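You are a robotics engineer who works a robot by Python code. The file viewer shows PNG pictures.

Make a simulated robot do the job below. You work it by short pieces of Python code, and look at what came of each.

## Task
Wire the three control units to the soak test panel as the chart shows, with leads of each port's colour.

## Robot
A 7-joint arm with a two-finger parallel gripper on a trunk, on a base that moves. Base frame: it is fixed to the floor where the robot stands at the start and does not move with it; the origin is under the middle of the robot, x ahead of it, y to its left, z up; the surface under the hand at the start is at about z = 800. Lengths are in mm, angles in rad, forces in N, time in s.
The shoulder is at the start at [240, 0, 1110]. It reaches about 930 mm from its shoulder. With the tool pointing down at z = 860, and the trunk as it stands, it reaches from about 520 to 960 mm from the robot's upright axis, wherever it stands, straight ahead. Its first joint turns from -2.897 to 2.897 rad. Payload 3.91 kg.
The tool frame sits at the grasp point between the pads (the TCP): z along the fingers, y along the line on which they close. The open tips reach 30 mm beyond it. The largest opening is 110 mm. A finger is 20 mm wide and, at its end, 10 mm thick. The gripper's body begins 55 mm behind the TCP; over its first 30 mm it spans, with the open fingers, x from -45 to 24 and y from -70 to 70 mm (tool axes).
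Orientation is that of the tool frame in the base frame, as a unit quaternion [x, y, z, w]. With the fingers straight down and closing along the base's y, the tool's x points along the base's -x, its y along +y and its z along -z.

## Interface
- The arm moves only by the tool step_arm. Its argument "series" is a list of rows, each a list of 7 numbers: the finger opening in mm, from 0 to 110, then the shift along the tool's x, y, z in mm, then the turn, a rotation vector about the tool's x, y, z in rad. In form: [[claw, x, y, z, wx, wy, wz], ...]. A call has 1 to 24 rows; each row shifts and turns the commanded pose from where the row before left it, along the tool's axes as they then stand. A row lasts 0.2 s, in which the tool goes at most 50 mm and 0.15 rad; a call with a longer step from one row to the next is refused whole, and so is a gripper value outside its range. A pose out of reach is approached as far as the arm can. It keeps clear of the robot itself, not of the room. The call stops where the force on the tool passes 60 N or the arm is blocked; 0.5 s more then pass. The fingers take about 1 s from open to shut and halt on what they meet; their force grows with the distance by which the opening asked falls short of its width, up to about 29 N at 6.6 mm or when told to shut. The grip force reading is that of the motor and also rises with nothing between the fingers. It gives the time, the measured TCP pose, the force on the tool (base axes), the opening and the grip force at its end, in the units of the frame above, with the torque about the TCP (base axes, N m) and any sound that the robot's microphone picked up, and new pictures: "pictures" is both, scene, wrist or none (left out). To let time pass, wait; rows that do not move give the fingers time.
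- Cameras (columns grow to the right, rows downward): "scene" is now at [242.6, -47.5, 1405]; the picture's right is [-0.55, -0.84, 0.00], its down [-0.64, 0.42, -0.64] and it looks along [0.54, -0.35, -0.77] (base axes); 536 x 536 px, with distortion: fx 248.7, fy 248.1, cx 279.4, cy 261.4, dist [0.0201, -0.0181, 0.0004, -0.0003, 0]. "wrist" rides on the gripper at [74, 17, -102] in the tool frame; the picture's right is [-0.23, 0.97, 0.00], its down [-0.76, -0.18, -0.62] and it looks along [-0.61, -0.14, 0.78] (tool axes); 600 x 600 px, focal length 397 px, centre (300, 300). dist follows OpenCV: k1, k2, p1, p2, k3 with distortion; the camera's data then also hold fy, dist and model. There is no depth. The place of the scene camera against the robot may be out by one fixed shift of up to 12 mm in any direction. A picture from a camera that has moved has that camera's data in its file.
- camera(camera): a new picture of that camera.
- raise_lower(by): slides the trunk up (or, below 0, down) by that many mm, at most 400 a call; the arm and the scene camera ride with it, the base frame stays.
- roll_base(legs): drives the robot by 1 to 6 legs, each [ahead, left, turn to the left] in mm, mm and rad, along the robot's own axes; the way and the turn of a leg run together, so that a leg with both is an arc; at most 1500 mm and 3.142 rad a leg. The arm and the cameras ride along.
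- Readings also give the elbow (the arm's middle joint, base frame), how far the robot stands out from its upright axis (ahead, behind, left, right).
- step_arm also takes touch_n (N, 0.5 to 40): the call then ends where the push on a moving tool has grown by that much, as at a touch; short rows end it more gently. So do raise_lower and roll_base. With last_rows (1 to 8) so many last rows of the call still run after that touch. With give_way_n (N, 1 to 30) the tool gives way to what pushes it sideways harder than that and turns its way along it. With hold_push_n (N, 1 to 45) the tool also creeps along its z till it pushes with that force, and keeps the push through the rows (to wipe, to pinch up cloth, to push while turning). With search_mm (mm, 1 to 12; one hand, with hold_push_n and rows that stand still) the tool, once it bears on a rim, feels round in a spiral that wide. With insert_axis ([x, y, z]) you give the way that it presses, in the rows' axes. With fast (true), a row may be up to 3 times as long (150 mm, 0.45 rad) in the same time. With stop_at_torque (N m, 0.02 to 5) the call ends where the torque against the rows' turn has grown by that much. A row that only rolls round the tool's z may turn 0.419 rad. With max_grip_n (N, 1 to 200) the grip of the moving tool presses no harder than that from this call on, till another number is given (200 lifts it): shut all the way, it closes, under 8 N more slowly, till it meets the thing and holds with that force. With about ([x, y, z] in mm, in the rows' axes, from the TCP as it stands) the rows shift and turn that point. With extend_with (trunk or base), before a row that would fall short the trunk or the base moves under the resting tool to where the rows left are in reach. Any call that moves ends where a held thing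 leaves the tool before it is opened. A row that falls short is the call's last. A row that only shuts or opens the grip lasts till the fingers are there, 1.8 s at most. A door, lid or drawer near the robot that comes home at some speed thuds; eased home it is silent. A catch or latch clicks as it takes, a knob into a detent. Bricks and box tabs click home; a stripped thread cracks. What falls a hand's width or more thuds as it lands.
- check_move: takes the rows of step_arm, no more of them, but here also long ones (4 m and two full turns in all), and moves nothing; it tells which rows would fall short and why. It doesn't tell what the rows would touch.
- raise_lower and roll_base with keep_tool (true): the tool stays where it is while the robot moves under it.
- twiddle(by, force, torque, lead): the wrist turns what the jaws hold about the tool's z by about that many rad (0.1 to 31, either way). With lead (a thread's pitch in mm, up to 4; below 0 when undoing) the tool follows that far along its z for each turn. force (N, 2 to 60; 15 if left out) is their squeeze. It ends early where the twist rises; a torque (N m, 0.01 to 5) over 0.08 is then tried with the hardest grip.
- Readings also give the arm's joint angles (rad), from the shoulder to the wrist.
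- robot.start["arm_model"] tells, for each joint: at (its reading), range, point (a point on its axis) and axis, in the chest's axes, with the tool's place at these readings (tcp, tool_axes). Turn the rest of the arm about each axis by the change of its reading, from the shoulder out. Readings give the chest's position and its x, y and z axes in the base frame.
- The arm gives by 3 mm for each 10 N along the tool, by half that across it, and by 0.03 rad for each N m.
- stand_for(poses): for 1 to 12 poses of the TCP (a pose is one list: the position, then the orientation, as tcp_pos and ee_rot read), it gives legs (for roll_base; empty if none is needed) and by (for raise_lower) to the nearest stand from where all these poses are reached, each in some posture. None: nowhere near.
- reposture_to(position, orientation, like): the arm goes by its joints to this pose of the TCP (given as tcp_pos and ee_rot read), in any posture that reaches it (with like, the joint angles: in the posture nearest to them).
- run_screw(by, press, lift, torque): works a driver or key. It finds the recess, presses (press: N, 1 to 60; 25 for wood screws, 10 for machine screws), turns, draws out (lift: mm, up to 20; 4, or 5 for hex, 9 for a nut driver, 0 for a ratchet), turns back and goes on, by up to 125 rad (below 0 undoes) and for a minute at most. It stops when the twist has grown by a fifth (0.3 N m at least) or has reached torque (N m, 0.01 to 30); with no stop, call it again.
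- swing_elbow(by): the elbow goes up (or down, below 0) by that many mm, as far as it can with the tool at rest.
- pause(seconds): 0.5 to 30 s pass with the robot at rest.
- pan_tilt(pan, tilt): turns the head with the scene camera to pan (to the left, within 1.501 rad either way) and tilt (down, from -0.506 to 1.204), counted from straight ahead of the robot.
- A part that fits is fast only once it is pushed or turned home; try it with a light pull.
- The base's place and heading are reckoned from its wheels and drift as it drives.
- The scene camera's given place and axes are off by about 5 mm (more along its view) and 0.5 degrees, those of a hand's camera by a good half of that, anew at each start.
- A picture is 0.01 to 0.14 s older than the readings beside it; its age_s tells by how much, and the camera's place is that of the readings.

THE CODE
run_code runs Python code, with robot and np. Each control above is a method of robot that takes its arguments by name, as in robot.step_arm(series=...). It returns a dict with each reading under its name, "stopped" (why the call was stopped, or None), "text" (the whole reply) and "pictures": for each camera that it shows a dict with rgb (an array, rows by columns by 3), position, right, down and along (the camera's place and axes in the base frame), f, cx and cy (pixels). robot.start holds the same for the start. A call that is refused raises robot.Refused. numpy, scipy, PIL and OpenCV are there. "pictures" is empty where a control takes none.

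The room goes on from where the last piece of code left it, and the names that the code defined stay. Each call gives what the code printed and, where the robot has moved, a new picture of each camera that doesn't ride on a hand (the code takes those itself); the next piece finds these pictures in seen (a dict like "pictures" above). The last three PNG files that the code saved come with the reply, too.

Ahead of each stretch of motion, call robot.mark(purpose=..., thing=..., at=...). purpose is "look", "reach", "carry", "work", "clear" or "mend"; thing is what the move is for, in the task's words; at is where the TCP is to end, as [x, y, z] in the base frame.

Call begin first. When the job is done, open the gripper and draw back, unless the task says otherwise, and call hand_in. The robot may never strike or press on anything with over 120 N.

Request:
begin()

```text
The code runs in /workdir/runs/start0.
time_s: 0.0
tcp_pos: [493.0, -15.7, 1217.7]
ee_rot: [0.0, 1.0, 0.0, 0.001]
ft_force: [-1.6, -1.3, 0.2]
torque: [0.02, 0.02, -0.03]
width: 110.2
gripper_force: 0.0
joint angles: [1.232, 1.883, -0.721, 2.157, -0.768, 2.011, -1.885]
elbow: [371.2, -308.0, 1246.6]
trunk travel left (down, up): [-625.0, 57.0]
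robot x, y, heading: [3.3, -2.6, 0.0]
stands out: [539.0, 340.0, 340.0, 375.0]
chest position: [139.8, -0.8, 1108.4]
chest axes: [[1.0, 0.0, 0.0], [0.0, 1.0, 0.0], [0.0, 0.0, 1.0]]
head pan, tilt: [-0.579, 0.876]
at 0 s; pictures: scene
```

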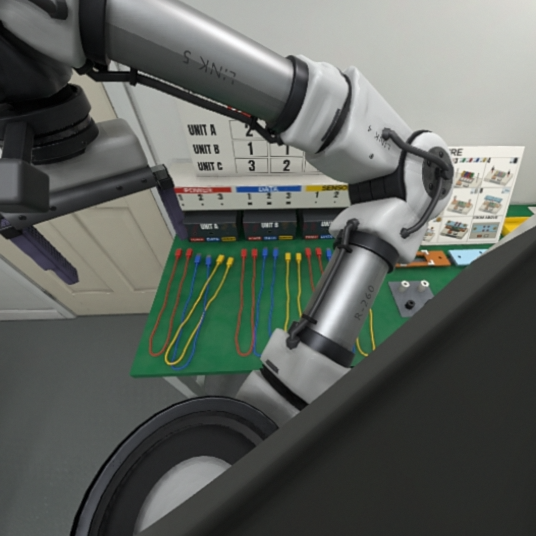

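```python
from PIL import Image
import json
s=robot.start
for k,v in s.items():
    if k not in('pictures',): print(k, v)
for c in ['scene','wrist']:
    r=robot.camera(camera=c)
    p=r['pictures'][c]
    print({k:v for k,v in p.items() if k!='rgb'})
    im=Image.fromarray(p['rgb']); 
    im.resize((im.width*2,im.height*2),Image.LANCZOS).save(c+'.png')
```

```text
stopped None
text time_s: 0.0
tcp_pos: [493.0, -15.7, 1217.7]
ee_rot: [0.0, 1.0, 0.0, 0.001]
ft_force: [-1.6, -1.3, 0.2]
torque: [0.02, 0.02, -0.03]
width: 110.2
gripper_force: 0.0
joint angles: [1.232, 1.883, -0.721, 2.157, -0.768, 2.011, -1.885]
elbow: [371.2, -308.0, 1246.6]
trunk travel left (down, up): [-625.0, 57.0]
robot x, y, heading: [3.3, -2.6, 0.0]
stands out: [539.0, 340.0, 340.0, 375.0]
chest position: [139.8, -0.8, 1108.4]
chest axes: [[1.0, 0.0, 0.0], [0.0, 1.0, 0.0], [0.0, 0.0, 1.0]]
head pan, tilt: [-0.579, 0.876]
time_s 0.0
tcp_pos [493.0, -15.7, 1217.7]
ee_rot [0.0, 1.0, 0.0, 0.001]
ft_force [-1.6, -1.3, 0.2]
torque [0.02, 0.02, -0.03]
width 110.2
gripper_force 0.0
joint angles [1.232, 1.883, -0.721, 2.157, -0.768, 2.011, -1.885]
elbow [371.2, -308.0, 1246.6]
trunk travel left (down, up) [-625.0, 57.0]
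robot x, y, heading [3.3, -2.6, 0.0]
stands out [539.0, 340.0, 340.0, 375.0]
chest position [139.8, -0.8, 1108.4]
chest axes [[1.0, 0.0, 0.0], [0.0, 1.0, 0.0], [0.0, 0.0, 1.0]]
head pan, tilt [-0.579, 0.876]
arm_model {'at': [1.23203, 1.88338, -0.72082, 2.15705, -0.76725, 2.00992, -1.88548], 'range': [[-2.86234, 2.86234], [-1.15192, 2.16421], [-2.56563, 2.56563], [0.03491, 2.56563], [-2.86234, 2.86234], [-2.00713, 2.00713], [-3.00197, 3.00197]], 'point': [[100.0, 0.0, 100.0], [100.0, 0.0, 0.0], [134.2, -96.9, 33.2], [233.1, -307.7, 135.9], [285.3, -226.3, 207.9], [353.7, -15.6, 312.1], [353.8, -15.6, 242.1]], 'axis': [[0.0, 0.0, -1.0], [-0.9431, -0.3324, 0.0], [0.3163, -0.8975, 0.3075], [-0.776, -0.0583, 0.628], [0.2797, 0.8607, 0.4254], [-0.951, 0.3091, -0.0003], [0.0003, 0.0002, -1.0]], 'slides': [False, False, False, False, False, False, False], 'tcp': [353.8, -15.6, 107.1], 'tool_axes': [[-1.0, -0.0004, -0.0003], [-0.0004, 1.0, 0.0002], [0.0003, 0.0002, -1.0]]}
{'position': array([ 242.6,  -47.5, 1405. ]), 'right': array([-0.5476, -0.8367,  0.    ]), 'down': array([-0.6426,  0.4205, -0.6405]), 'along': array([ 0.536 , -0.3508, -0.7679]), 'f': 248.7, 'cx': 279.4, 'cy': 261.4, 'fy': 248.1, 'dist': array([ 0.0201, -0.0181,  0.0004, -0.0003,  0.    ]), 'model': 'radial', 'age_s': 0.041}
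{'position': array([ 421.2,    1.9, 1320. ]), 'right': array([ 2.265e-01,  9.740e-01, -9.000e-04]), 'down': array([ 0.7621, -0.1767,  0.6229]), 'along': array([ 0.6065, -0.1418, -0.7823]), 'f': 396.6, 'cx': 300.0, 'cy': 300.0, 'age_s': 0.031}
at 0 s; pictures: scene.png, wrist.png
```

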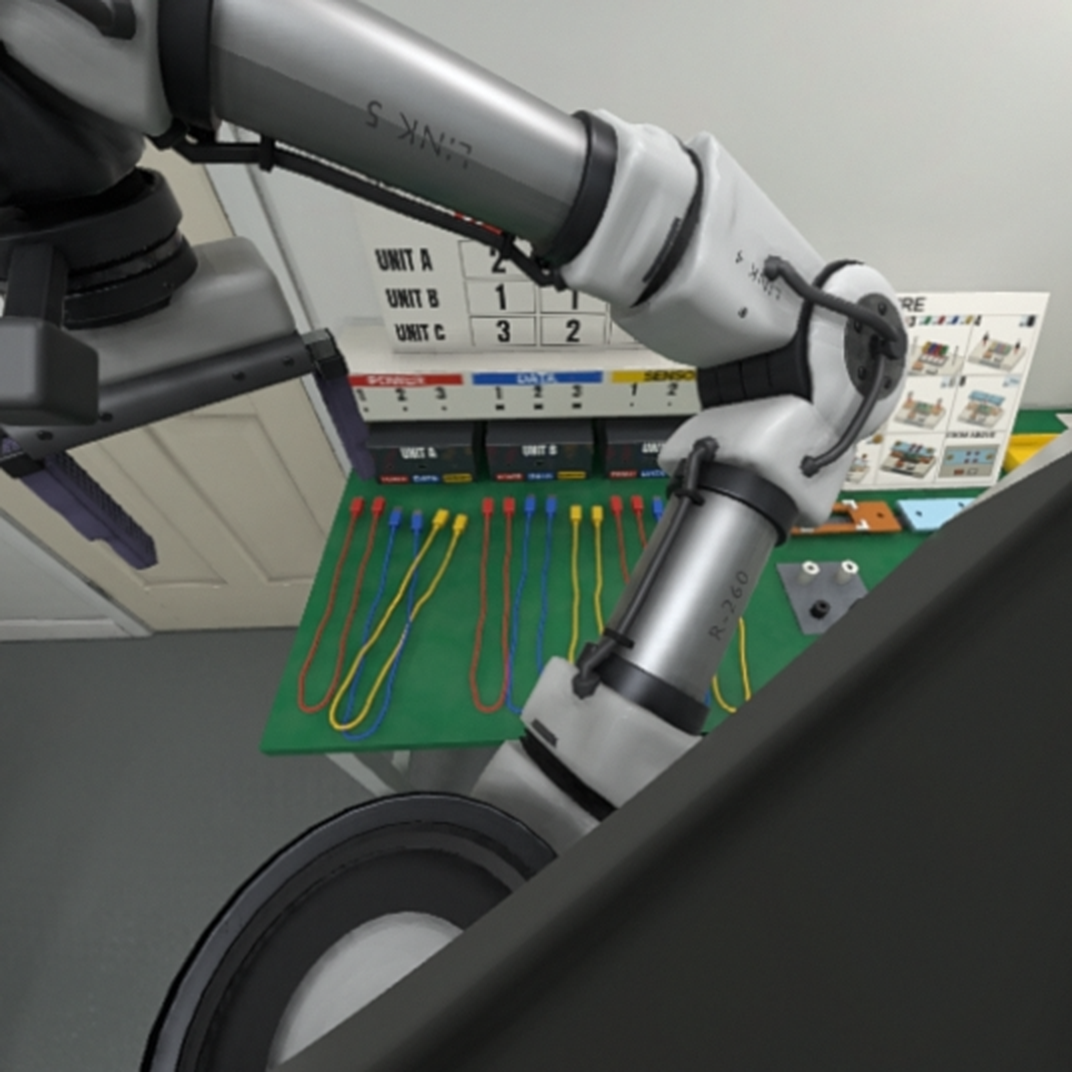

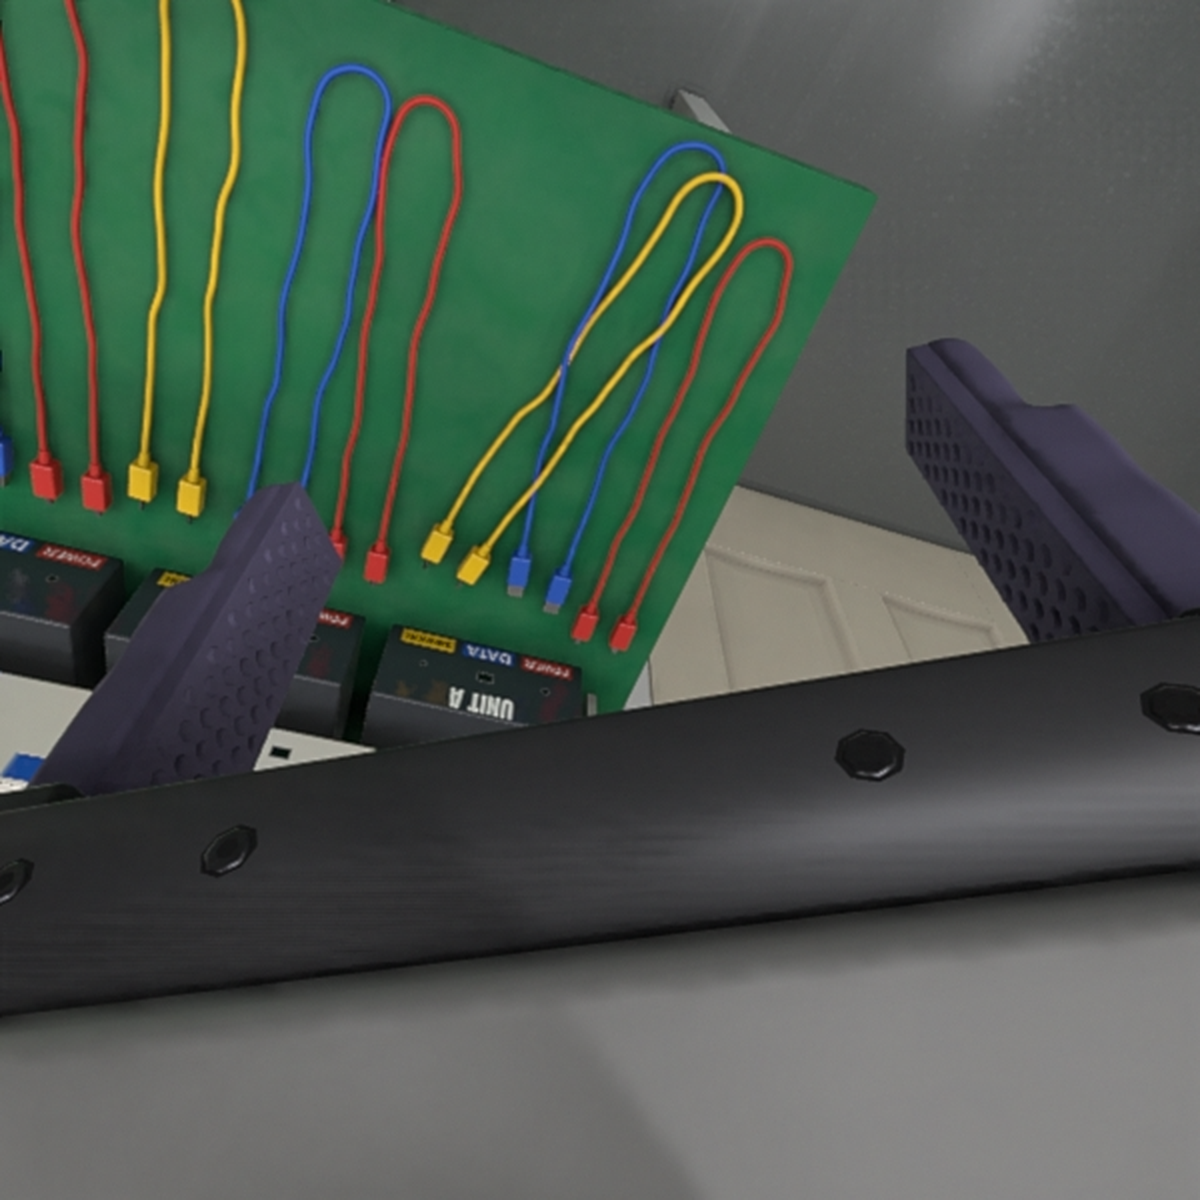

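```python
import cv2, numpy as np
from scipy.spatial.transform import Rotation as Rot
np.set_printoptions(precision=2,suppress=True,linewidth=150)
def ray(p,u,v):
    if 'dist' in p and p.get('dist') is not None:
        K=np.array([[p['f'],0,p['cx']],[0,p.get('fy',p['f']),p['cy']],[0,0,1.]])
        x,y=cv2.undistortPoints(np.array([[[u,v]]],float),K,np.array(p['dist'],float))[0,0]
    else:
        x=(u-p['cx'])/p['f'];y=(v-p['cy'])/p['f']
    d=np.array(p['along'])+x*np.array(p['right'])+y*np.array(p['down'])
    return np.array(p['position'],float),d/np.linalg.norm(d)
def onz(p,u,v,z):
    o,d=ray(p,u,v);return o+d*(z-o[2])/d[2]
def proj(p,X):
    X=np.atleast_2d(X)-np.array(p['position'])
    c=np.stack([X@p['right'],X@p['down'],X@p['along']],1)
    if 'dist' in p and p.get('dist') is not None:
        K=np.array([[p['f'],0,p['cx']],[0,p.get('fy',p['f']),p['cy']],[0,0,1.]])
        return cv2.projectPoints(c,np.zeros(3),np.zeros(3),K,np.array(p['dist'],float))[0][:,0]
    return np.stack([p['cx']+p['f']*c[:,0]/c[:,2],p['cy']+p['f']*c[:,1]/c[:,2]],1)
def tri(obs):
    A=np.zeros((3,3));b=np.zeros(3);rs=[]
    for p,u,v in obs:
        o,d=ray(p,u,v);M=np.eye(3)-np.outer(d,d);A+=M;b+=M@o;rs.append((o,M))
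    X=np.linalg.solve(A,b)
    return X,[round(float(np.linalg.norm(M@(X-o))),2) for o,M in rs]
def crop(p,u0,v0,u1,v1,s,name,grid=True,flip=False):
    from PIL import ImageDraw
    im=Image.fromarray(p['rgb']).crop((u0,v0,u1,v1)).resize((int((u1-u0)*s),int((v1-v0)*s)),Image.BICUBIC)
    if grid:
        d=ImageDraw.Draw(im);st=10 if s>=5 else 20 if s>=3 else 50
        for u in range((u0//st+1)*st,u1,st):
            x=(u+.5-u0)*s;d.line([x,0,x,8],fill=(255,0,255));d.text((x-8,9),str(u),fill=(255,0,255))
        for v in range((v0//st+1)*st,v1,st):
            y=(v+.5-v0)*s;d.line([0,y,8,y],fill=(255,0,255));d.text((9,y-5),str(v),fill=(255,0,255))
    im.save(name)
S0=robot.camera(camera='scene')['pictures']['scene'];W0=robot.camera(camera='wrist')['pictures']['wrist']
for n,a,b in [('corner',(131,375),(438,97)),('red1',(178,253),(311.5,317)),('red2',(189,253),(293,312)),('y',(230,261),(218,272)),('redB',(244,253),(188,282)),('yB',(288,257),(95,248)),('redC',(308.5,252),(48,245)),('dataA',(211,232),(242,338.5))]:
    print(n,tri([(S0,*a),(W0,*b)]),onz(S0,*a,800),onz(W0,*b,800))
print(onz(S0,350,366,800),onz(S0,176,238,800))
crop(S0,160,90,360,290,5,'a.png')
crop(W0,0,220,330,420,4,'b.png')
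```

```text
corner (array([552.87, 133.25, 827.28]), [2.69, 2.69]) [567.25 144.67 800.  ] [560.58 137.66 800.  ]
red1 (array([797.57, -67.07, 876.79]), [2.61, 2.61]) [875.21 -67.74 800.  ] [865.58 -81.46 800.  ]
red2 (array([790.29, -93.72, 866.94]), [2.35, 2.35]) [855.73 -97.52 800.  ] [ 847.29 -110.04  800.  ]
y (array([ 699.25, -179.37,  864.17]), [1.33, 1.33]) [ 752.03 -193.8   800.  ] [ 739.63 -206.27  800.  ]
redB (array([ 707.36, -228.06,  861.29]), [1.59, 1.59]) [ 757.96 -246.95  800.  ] [ 747.16 -260.46  800.  ]
yB (array([ 629.77, -331.67,  853.73]), [2.23, 2.23]) [ 665.21 -357.13  800.  ] [ 655.76 -372.72  800.  ]
redC (array([ 613.17, -394.53,  851.17]), [1.02, 1.02]) [ 646.36 -425.5   800.  ] [ 634.98 -439.07  800.  ]
dataA (array([ 792.09, -170.72,  906.33]), [0.16, 0.16]) [ 909.02 -196.85  800.  ] [ 887.63 -215.26  800.  ]
[ 307.61 -287.28  800.  ] [946.55 -84.82 800.  ]
at 0 s; pictures: a.png, b.png
```

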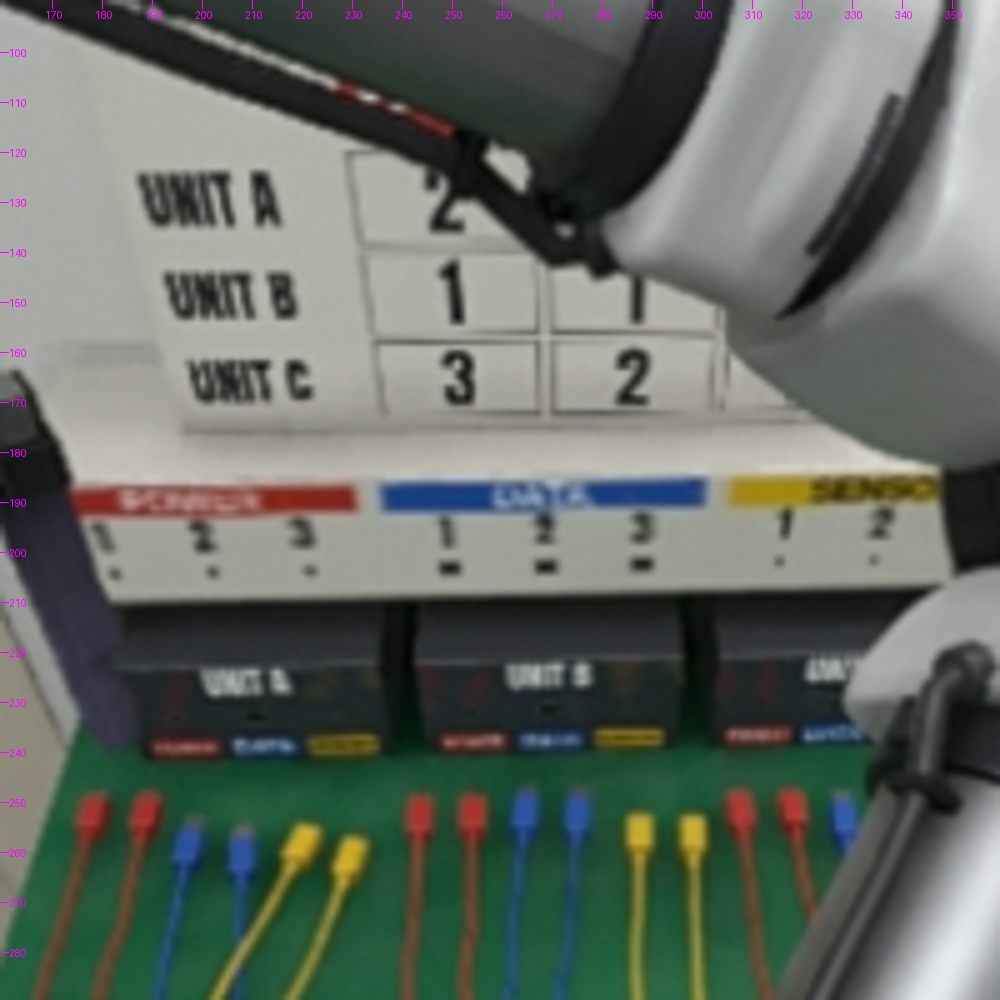

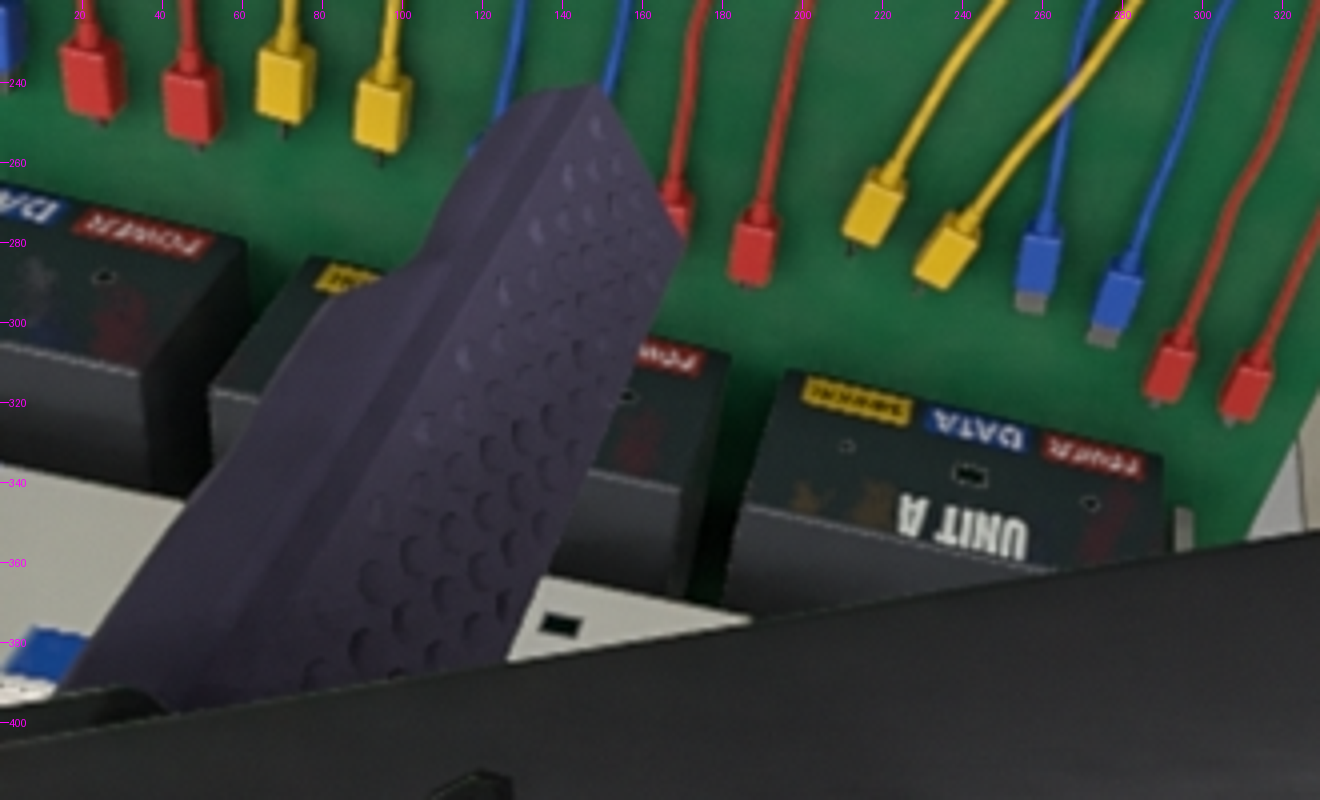

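```python
H=-0.55
def RB():
    return np.array([[np.cos(H),-np.sin(H),0],[np.sin(H),np.cos(H),0],[0,0,1]])
def b2w(p): return RB()@np.array(p,float)
def w2b(p): return RB().T@np.array(p,float)
def Rtool(tilt=30,yaw=0,roll=0):
    t=np.radians(tilt)
    z=np.array([np.sin(t),0,-np.cos(t)]);y=np.array([0,1.,0]);x=np.cross(y,z)
    return RB()@Rot.from_euler('z',yaw,degrees=True).as_matrix()@Rot.from_euler('x',roll,degrees=True).as_matrix()@np.stack([x,y,z],1)
last=dict(robot.start)
def pose(r=None):
    r=r or last
    return np.array(r['tcp_pos'],float),Rot.from_quat(r['ee_rot']).as_matrix()
def rows_from(poses,claws,P,R):
    rows=[]
    for (p,r),c in zip(poses,claws):
        rows.append([float(c)]+list(map(float,R.T@(p-P)))+list(map(float,Rot.from_matrix(R.T@r).as_rotvec())))
        P,R=p,r
    return rows
for n,a in [('corner',(131,375)),('edge',(350,366)),('red1',(178,253)),('redC',(308.5,252)),('uA',(189,241)),('uC',(330,239))]:
    print(n,w2b(onz(S0,*a,800)))
for nm,uv in [('top',(213,222)),('pb',(213,209.5)),('pp',(202,204)),('pt',(213,186))]:
    o,d=ray(S0,*uv);o=w2b(o);d=w2b(d)
    print(nm,[o+d*(u-o[0])/d[0] for u in (830,850,880)])
P,R=pose()
for tgt in [(770,390,832),(770,-160,832),(830,390,850),(830,-160,850),(850,390,950),(850,-160,950),(640,300,980)]:
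    r=robot.check_move(series=rows_from([(b2w(tgt),Rtool())],[30],P,R))
    print(tgt,r['text'])
```

```text
corner [407.97 419.83 800.  ]
edge [412.4  -84.13 800.  ]
red1 [781.54 399.71 800.  ]
redC [773.44 -24.9  800.  ]
uA [835.53 375.2  800.  ]
uC [ 831.09 -104.68  800.  ]
top [array([830.  , 275.84, 887.13]), array([850.  , 282.17, 869.82]), array([880.  , 291.68, 843.85])]
pb [array([830.  , 265.9 , 935.65]), array([850.  , 271.9 , 919.96]), array([880.  , 280.91, 896.43])]
pp [array([830.  , 293.39, 956.18]), array([850.  , 300.31, 941.18]), array([880.  , 310.7 , 918.68])]
pt [array([ 830.  ,  249.56, 1015.28]), array([ 850.  ,  255.02, 1002.26]), array([880.  , 263.2 , 982.72])]
(770, 390, 832) every row is in reach
(770, -160, 832) every row is in reach
(830, 390, 850) every row is in reach
(830, -160, 850) every row is in reach
(850, 390, 950) every row is in reach
(850, -160, 950) every row is in reach
(640, 300, 980) every row is in reach
at 0 s; pictures: scene
```

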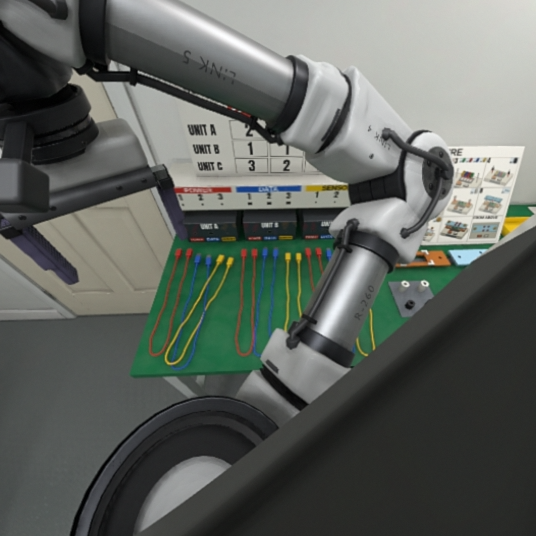

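```python
from scipy.spatial.transform import Slerp
LOG=[]
def keep(r,tag):
    global last
    last=r
    LOG.append((tag,r))
    return r
def show(r):
    P,R=pose(r)
    e=Rot.from_matrix(Rtool(TILT).T@R).as_rotvec()
    print('t',r['time_s'],'B',w2b(P),'rot',np.degrees(e),'F',w2b(r['ft_force']),'w',r['width'],'g',r['gripper_force'],'stop',r['stopped'], [l for l in r['text'].split('\n') if ('sound' in l or 'heard' in l or 'click' in l)])
TILT=30
def path(wps,R1,P,R,vmax=45,blend=30,wmax=0.12,rot_by=1.0,nmin=2):
    pts=[P]+[np.array(w,float) for w in wps]
    dense=[pts[0]]
    for i in range(1,len(pts)-1):
        a,b,c=pts[i-1],pts[i],pts[i+1]
        la,lc=np.linalg.norm(a-b),np.linalg.norm(c-b)
        p0=b+(a-b)/la*min(blend,la*.5);p2=b+(c-b)/lc*min(blend,lc*.5)
        for t in np.linspace(0,1,12): dense.append((1-t)**2*p0+2*t*(1-t)*b+t*t*p2)
    dense.append(pts[-1]);dense=np.array(dense)
    s=np.r_[0,np.cumsum(np.linalg.norm(np.diff(dense,axis=0),axis=1))];L=s[-1]
    ang=np.linalg.norm(Rot.from_matrix(R.T@R1).as_rotvec())
    n=int(max(nmin,np.ceil(1.3*L/vmax),np.ceil(1.3*ang/wmax/rot_by)));n=min(n,24)
    t=np.arange(1,n+1)/n
    k=0.23
    f=np.where(t<k,t*t/(2*k*(1-k)),np.where(t>1-k,1-(1-t)**2/(2*k*(1-k)),(t-k/2)/(1-k)))
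    sl=Slerp([0,1],Rot.from_matrix([R,R1]))
    return [(np.array([np.interp(x*L,s,dense[:,j]) for j in range(3)]),sl(min(1,x/rot_by)).as_matrix()) for x in f]
def go(wpsB,R1,claw,tag='',pictures='both',vmax=45,blend=30,rot_by=1.0,nmin=2,**kw):
    P,R=pose()
    ps=path([b2w(w) for w in wpsB],R1,P,R,vmax,blend,rot_by=rot_by,nmin=nmin)
    cl=[claw(i/len(ps)) if callable(claw) else claw for i in range(len(ps))]
    r=robot.step_arm(series=rows_from(ps,cl,P,R),pictures=pictures,**kw)
    keep(r,tag);show(r);return r
def snap(c='wrist'):
    return robot.camera(camera=c)['pictures'][c]
def save(p,name,s=2,flip=False):
    im=Image.fromarray(p['rgb']);im=im.resize((int(im.width*s),int(im.height*s)),Image.LANCZOS)
    if flip: im=im.rotate(180)
    im.save(name)
T=(570,290,1020)
robot.mark(purpose='reach',thing='red lead for unit A',at=list(b2w(T)))
r=go([T],Rtool(),110,'v1')
print(r['text'])
W1=snap();S1=snap('scene');R1=r
save(W1,'w.png',flip=True);save(S1,'s.png')
```

```text
t 2.2 B [ 569.85  289.44 1019.1 ] rot [0.02 0.14 0.06] F [-0.6   0.22 -0.3 ] w 110.2 g 0.0 stop None []
time_s: 2.2
tcp_pos: [637.1, -51.1, 1019.1]
ee_rot: [0.263, 0.93, -0.07, 0.248]
ft_force: [-0.4, 0.5, -0.3]
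torque: [0.03, -0.01, -0.01]
width: 110.2
gripper_force: 0.0
joint angles: [1.248, 1.812, -1.368, 2.416, -1.775, 1.607, -1.405]
elbow: [385.2, -322.4, 1203.3]
joints allow a turn about the tool's z of: [4.538, -1.571]
trunk travel left (down, up): [-625.0, 57.0]
robot x, y, heading: [3.3, -2.6, 0.0]
stands out: [691.0, 340.0, 340.0, 386.0]
chest position: [139.4, 0.1, 1111.9]
chest axes: [[1.0, 0.0, -0.0001], [0.0, 1.0, -0.0001], [0.0001, 0.0001, 1.0]]
head pan, tilt: [-0.579, 0.876]
at 2 s; pictures: scene, w.png, s.png
```

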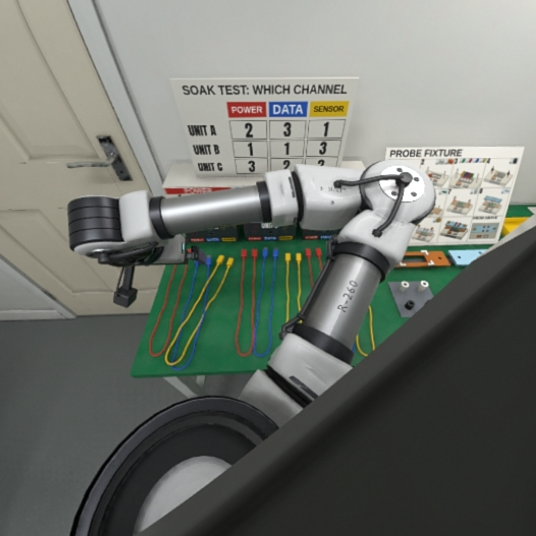

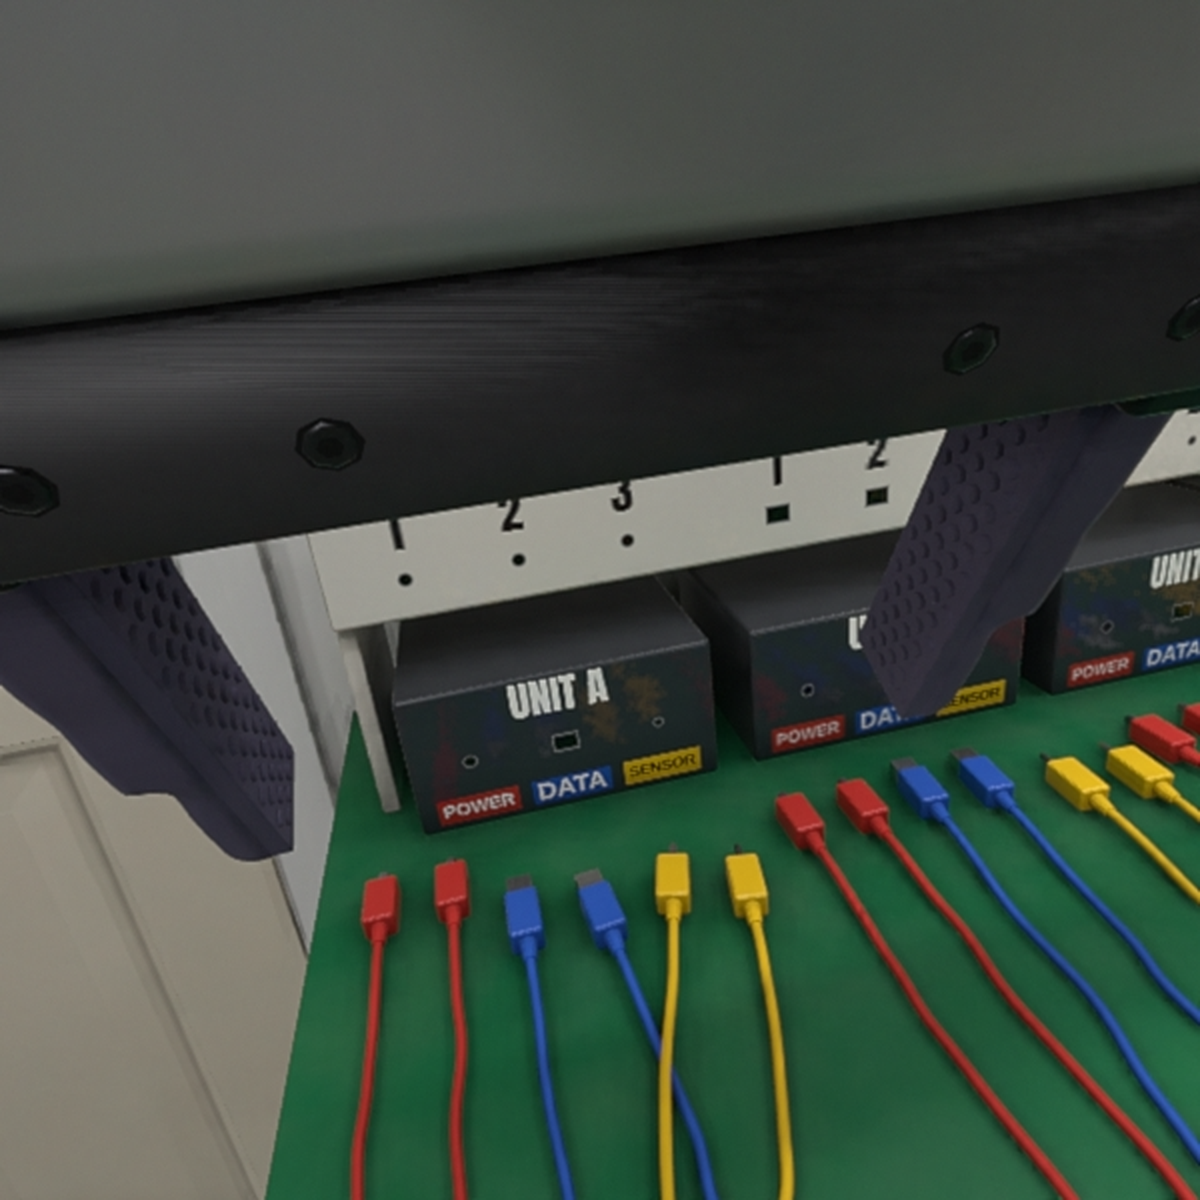

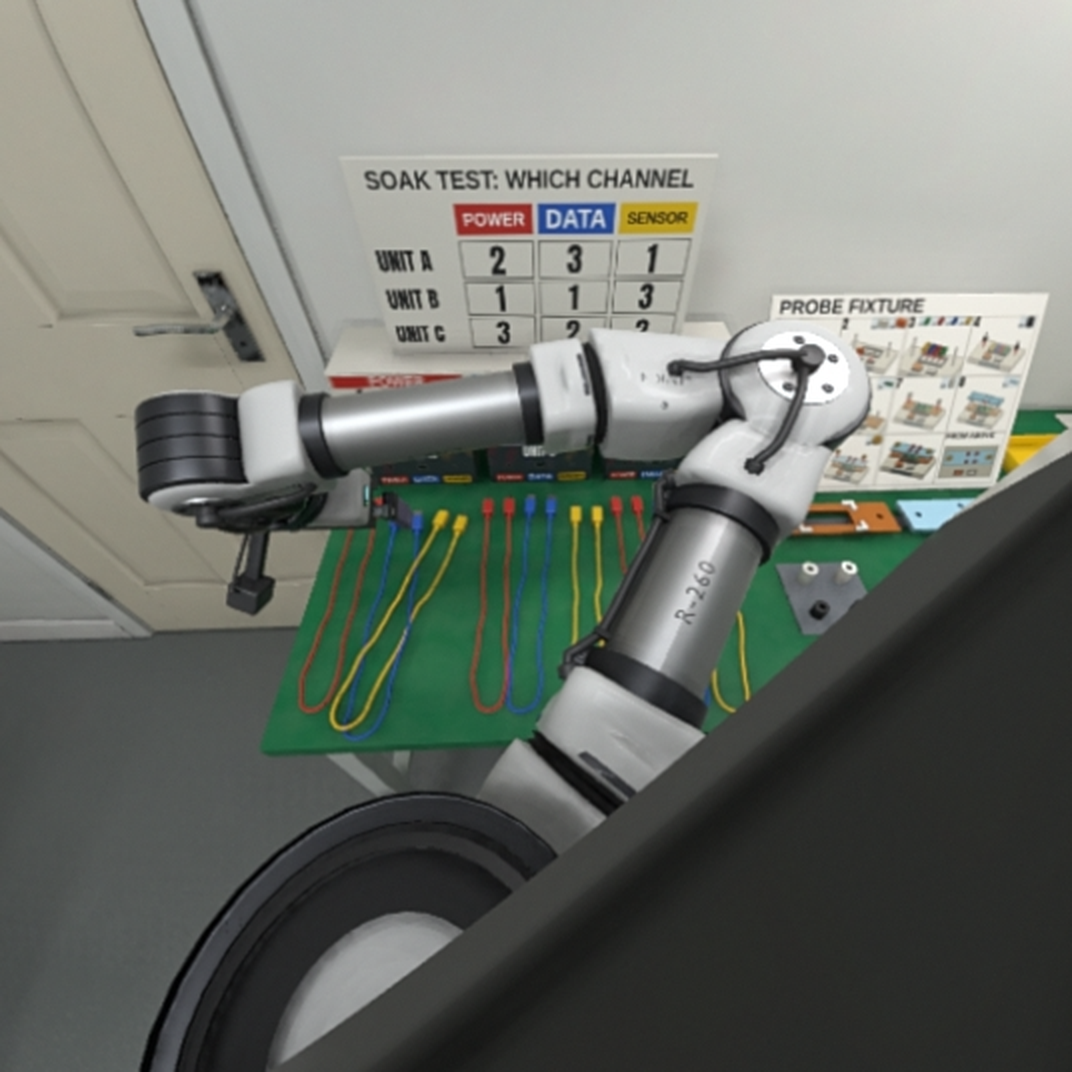

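```python
from PIL import ImageDraw
def flip(p):
    q=dict(p);q['rgb']=np.ascontiguousarray(p['rgb'][::-1,::-1]);q['right']=-np.array(p['right']);q['down']=-np.array(p['down']);return q
def wsnap(n=4):
    ps=[snap() for i in range(n)]
    p=dict(ps[-1]);p['rgb']=np.clip(np.mean([x['rgb'].astype(float) for x in ps],0)+.5,0,255).astype(np.uint8)
    p=flip(p);p['P'],p['R']=pose();p['width']=last['width'];return p
def crop(p,u0,v0,u1,v1,s,name,pts=None,gain=1,lines=None):
    a=p['rgb']
    if gain!=1: a=(255*(a/255.)**(1/gain)).astype(np.uint8)
    im=Image.fromarray(a).crop((u0,v0,u1,v1)).resize((int((u1-u0)*s),int((v1-v0)*s)),Image.BICUBIC)
    d=ImageDraw.Draw(im);st=10 if s>=5 else 20 if s>=3 else 50
    for u in range((u0//st+1)*st,u1,st):
        x=(u-u0)*s;d.line([x,0,x,8],fill=(255,0,255));d.text((x-8,9),str(u),fill=(255,0,255))
    for v in range((v0//st+1)*st,v1,st):
        y=(v-v0)*s;d.line([0,y,8,y],fill=(255,0,255));d.text((9,y-5),str(v),fill=(255,0,255))
    if pts is not None:
        for u,v in pts:
            x,y=(u-u0)*s,(v-v0)*s;d.line([x-5,y,x+5,y],fill=(0,255,255));d.line([x,y-5,x,y+5],fill=(0,255,255))
    if lines is not None:
        for L in lines:
            d.line([((u-u0)*s,(v-v0)*s) for u,v in L],fill=(0,255,255))
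    if name: im.save(name)
    return im
V0=flip(W0);V0['P'],V0['R']=pose(robot.start)
V1=wsnap()
print({k:v for k,v in V1.items() if k!='rgb'})
crop(V1,160,230,400,490,5,'a.png',gain=1.4)
crop(V1,370,200,600,430,5,'b.png',gain=1.4)
crop(V0,270,200,490,350,6,'c.png',gain=1.4)
```

```text
{'position': array([ 548.3,   23.7, 1071.7]), 'right': array([-0.68, -0.73, -0.12]), 'down': array([-0.2 ,  0.34, -0.92]), 'along': array([ 0.71, -0.6 , -0.38]), 'f': 396.6, 'cx': 300.0, 'cy': 300.0, 'age_s': 0.023, 'P': array([ 637.1,  -51.1, 1019.1]), 'R': array([[-0.74,  0.52,  0.42],
       [ 0.45,  0.85, -0.26],
       [-0.5 ,  0.  , -0.87]]), 'width': 110.2}
at 2 s; pictures: a.png, b.png, c.png
```

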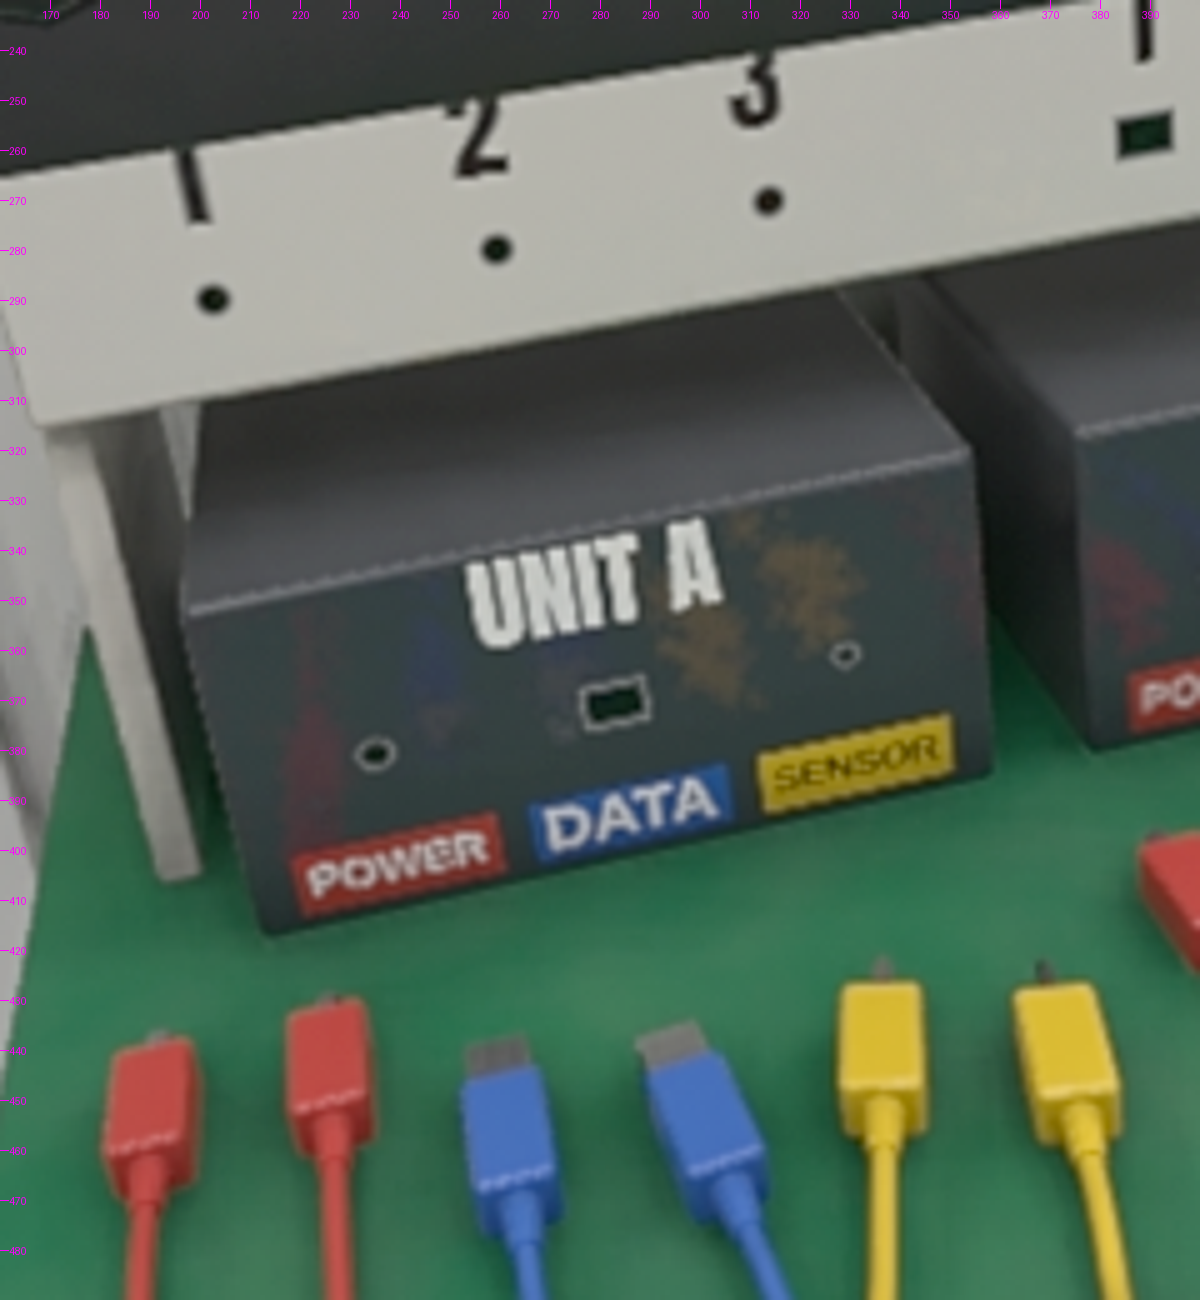

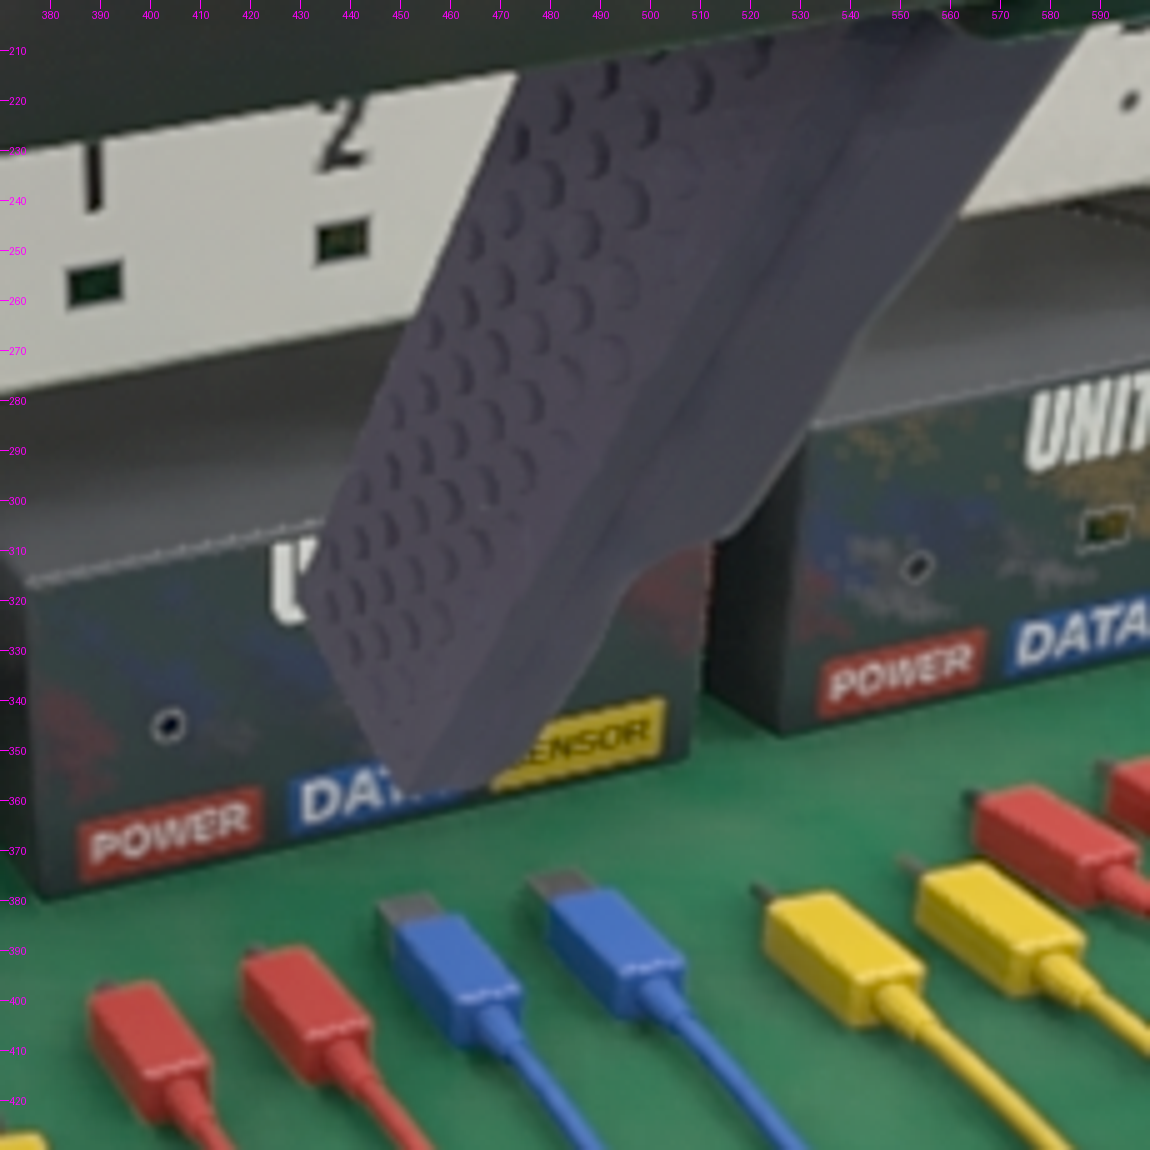

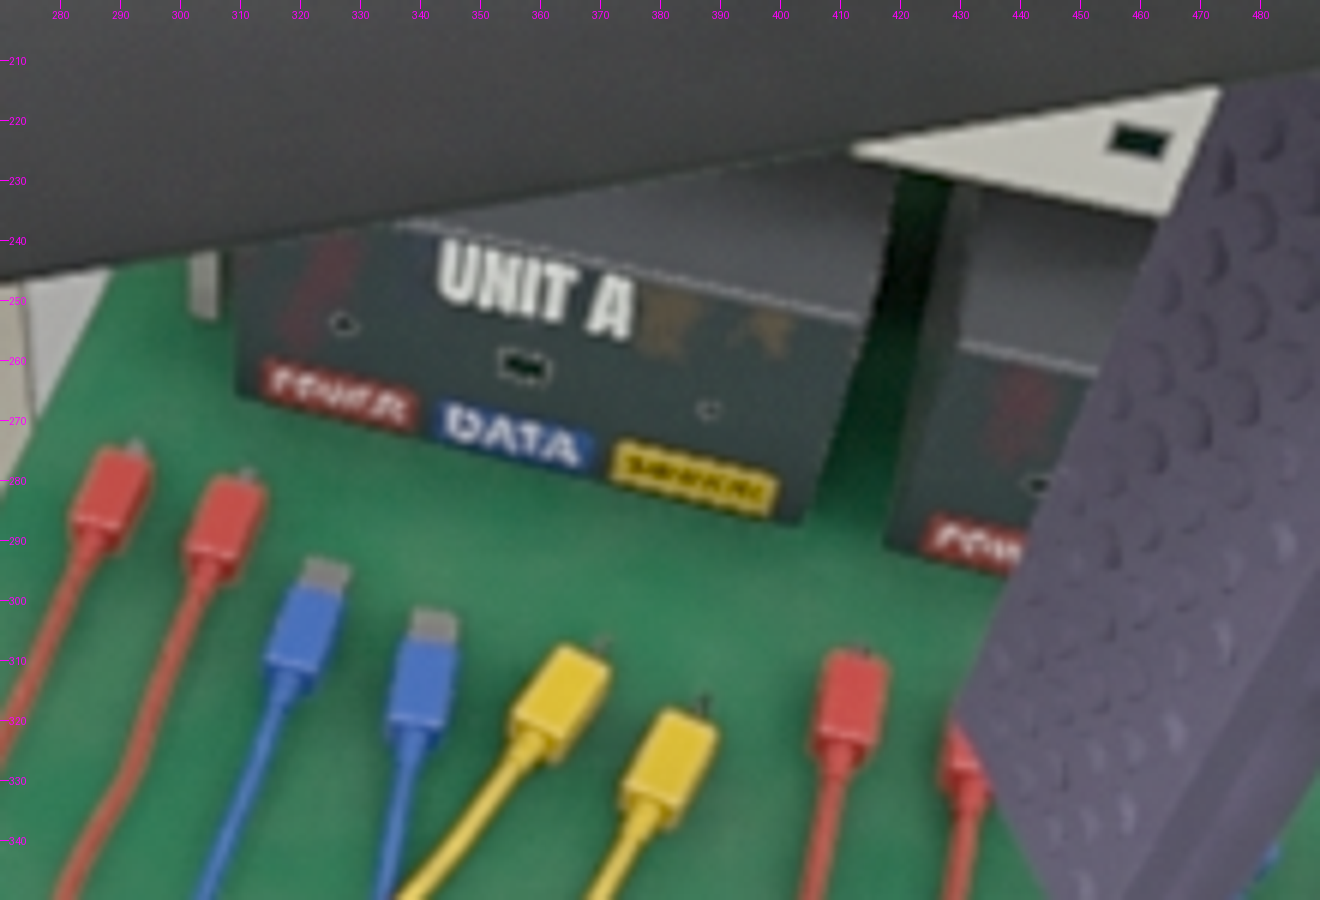

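```python
OBS={ 'Ap':[(V0,327.2,253.8),(V1,235,380.8)],'Ad':[(V0,357.3,261),(V1,282.8,370.6)],'As':[(V0,388.2,268.2),(V1,329,361)],
'Abl':[(V0,309.3,265.8),(V1,213,417.4)],'Abr':[(V0,403.7,287.7),(V1,358.8,384.4)],'Atr':[(V0,414,253.7),(V1,354,320.4)],
'Bbl':[(V0,417.3,291),(V1,378.8,380.2)],'Btl':[(V0,430,257.5),(V1,375.4,316.6)],'D1':[(V0,459.8,223.5),(V1,389,256.8)],'Bp':[(V0,442.8,280.8),(V1,403.6,345)],
'Cp':[(V0,600-25.5,600-288.3),(V1,553.4,313.2)],'Cbl':[(V0,600-61,600-279.5),(V1,526.4,347.6)],'legr':[(V0,306.3,253),(V1,200.4,404.6)]}
for k,o in OBS.items():
    X,e=tri(o);print(k,w2b(X),e)
```

```text
Ap [837.46 331.87 833.81] [0.54, 0.54]
Ad [836.1  278.34 834.86] [0.48, 0.48]
As [835.7  225.25 835.16] [0.22, 0.22]
Abl [838.93 364.14 791.65] [0.76, 0.76]
Abr [840.44 191.16 792.05] [0.04, 0.04]
Atr [836.04 192.38 879.2 ] [0.31, 0.31]
Bbl [837.8  167.41 794.22] [0.58, 0.58]
Btl [836.16 167.48 878.64] [0.3, 0.3]
D1 [854.1  142.08 939.  ] [0.05, 0.05]
Bp [834.5  135.94 836.56] [0.0, 0.0]
Cp [834.76 -60.8  836.6 ] [0.47, 0.47]
Cbl [836.7  -28.81 795.17] [0.53, 0.53]
legr [867.66 379.15 792.59] [0.71, 0.71]
at 2 s; pictures: none, as the robot has not moved
```

```python
def ortho(p,u0,u1,w0,w1,z,s,name=None,gain=1.0,marks=None):
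    # top view, up = forward, left = +w
    us=u1-(np.arange(int((u1-u0)*s))+.5)/s; ws=w1-(np.arange(int((w1-w0)*s))+.5)/s
    Wg,Ug=np.meshgrid(ws,us)
    X=np.stack([Ug.ravel(),Wg.ravel(),np.full(Ug.size,float(z))],1)@RB().T
    q=(projc(p,X)-.5).astype(np.float32).reshape(Ug.shape+(2,))
    a=cv2.remap(p['rgb'],q[...,0],q[...,1],cv2.INTER_CUBIC)
    if gain!=1: a=(255*(a/255.)**(1/gain)).astype(np.uint8)
    im=Image.fromarray(a);d=ImageDraw.Draw(im);st=10 if s>=4 else 20 if s>=2 else 50
    for w in range(int(np.ceil(w0/st))*st,int(w1),st):
        x=(w1-w)*s;d.line([x,0,x,8],fill=(255,0,255));d.text((x-8,9),str(w),fill=(255,255,255))
    for u in range(int(np.ceil(u0/st))*st,int(u1),st):
        y=(u1-u)*s;d.line([0,y,8,y],fill=(255,0,255));d.text((9,y-5),str(u),fill=(255,255,255))
    if marks is not None:
        for u,w in marks:
            x,y=(w1-w)*s,(u1-u)*s;d.line([x-5,y,x+5,y],fill=(0,255,255));d.line([x,y-5,x,y+5],fill=(0,255,255))
    if name: im.save(name)
    return im
def projc(p,X):
    X=np.atleast_2d(X)-np.array(p['position'])
    zc=X@p['along'];zc=np.where(zc>1,zc,1e-3);x=X@p['right']/zc;y=X@p['down']/zc
    if p.get('dist') is not None:
        k1,k2,p1,p2,k3=p['dist'];r2=np.minimum(x*x+y*y,4);g=1+k1*r2+k2*r2*r2
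        x,y=x*g+2*p1*x*y+p2*(r2+2*x*x),y*g+p1*(r2+2*y*y)+2*p2*x*y
    return np.stack([p['cx']+p['f']*x,p['cy']+p.get('fy',p['f'])*y],1)
mk=[(836,w) for w in (332,278.5,225,136,83,29,-61,-114,-167)]
ortho(V1,640,860,-120,450,806,2.3,'a.png',marks=mk)
ortho(V0,380,860,-120,450,803,2.2,'b.png',marks=mk)
ortho(S1,380,900,-260,450,803,1.7,'c.png',marks=mk)
```

```text
at 2 s; pictures: a.png, b.png, c.png
```

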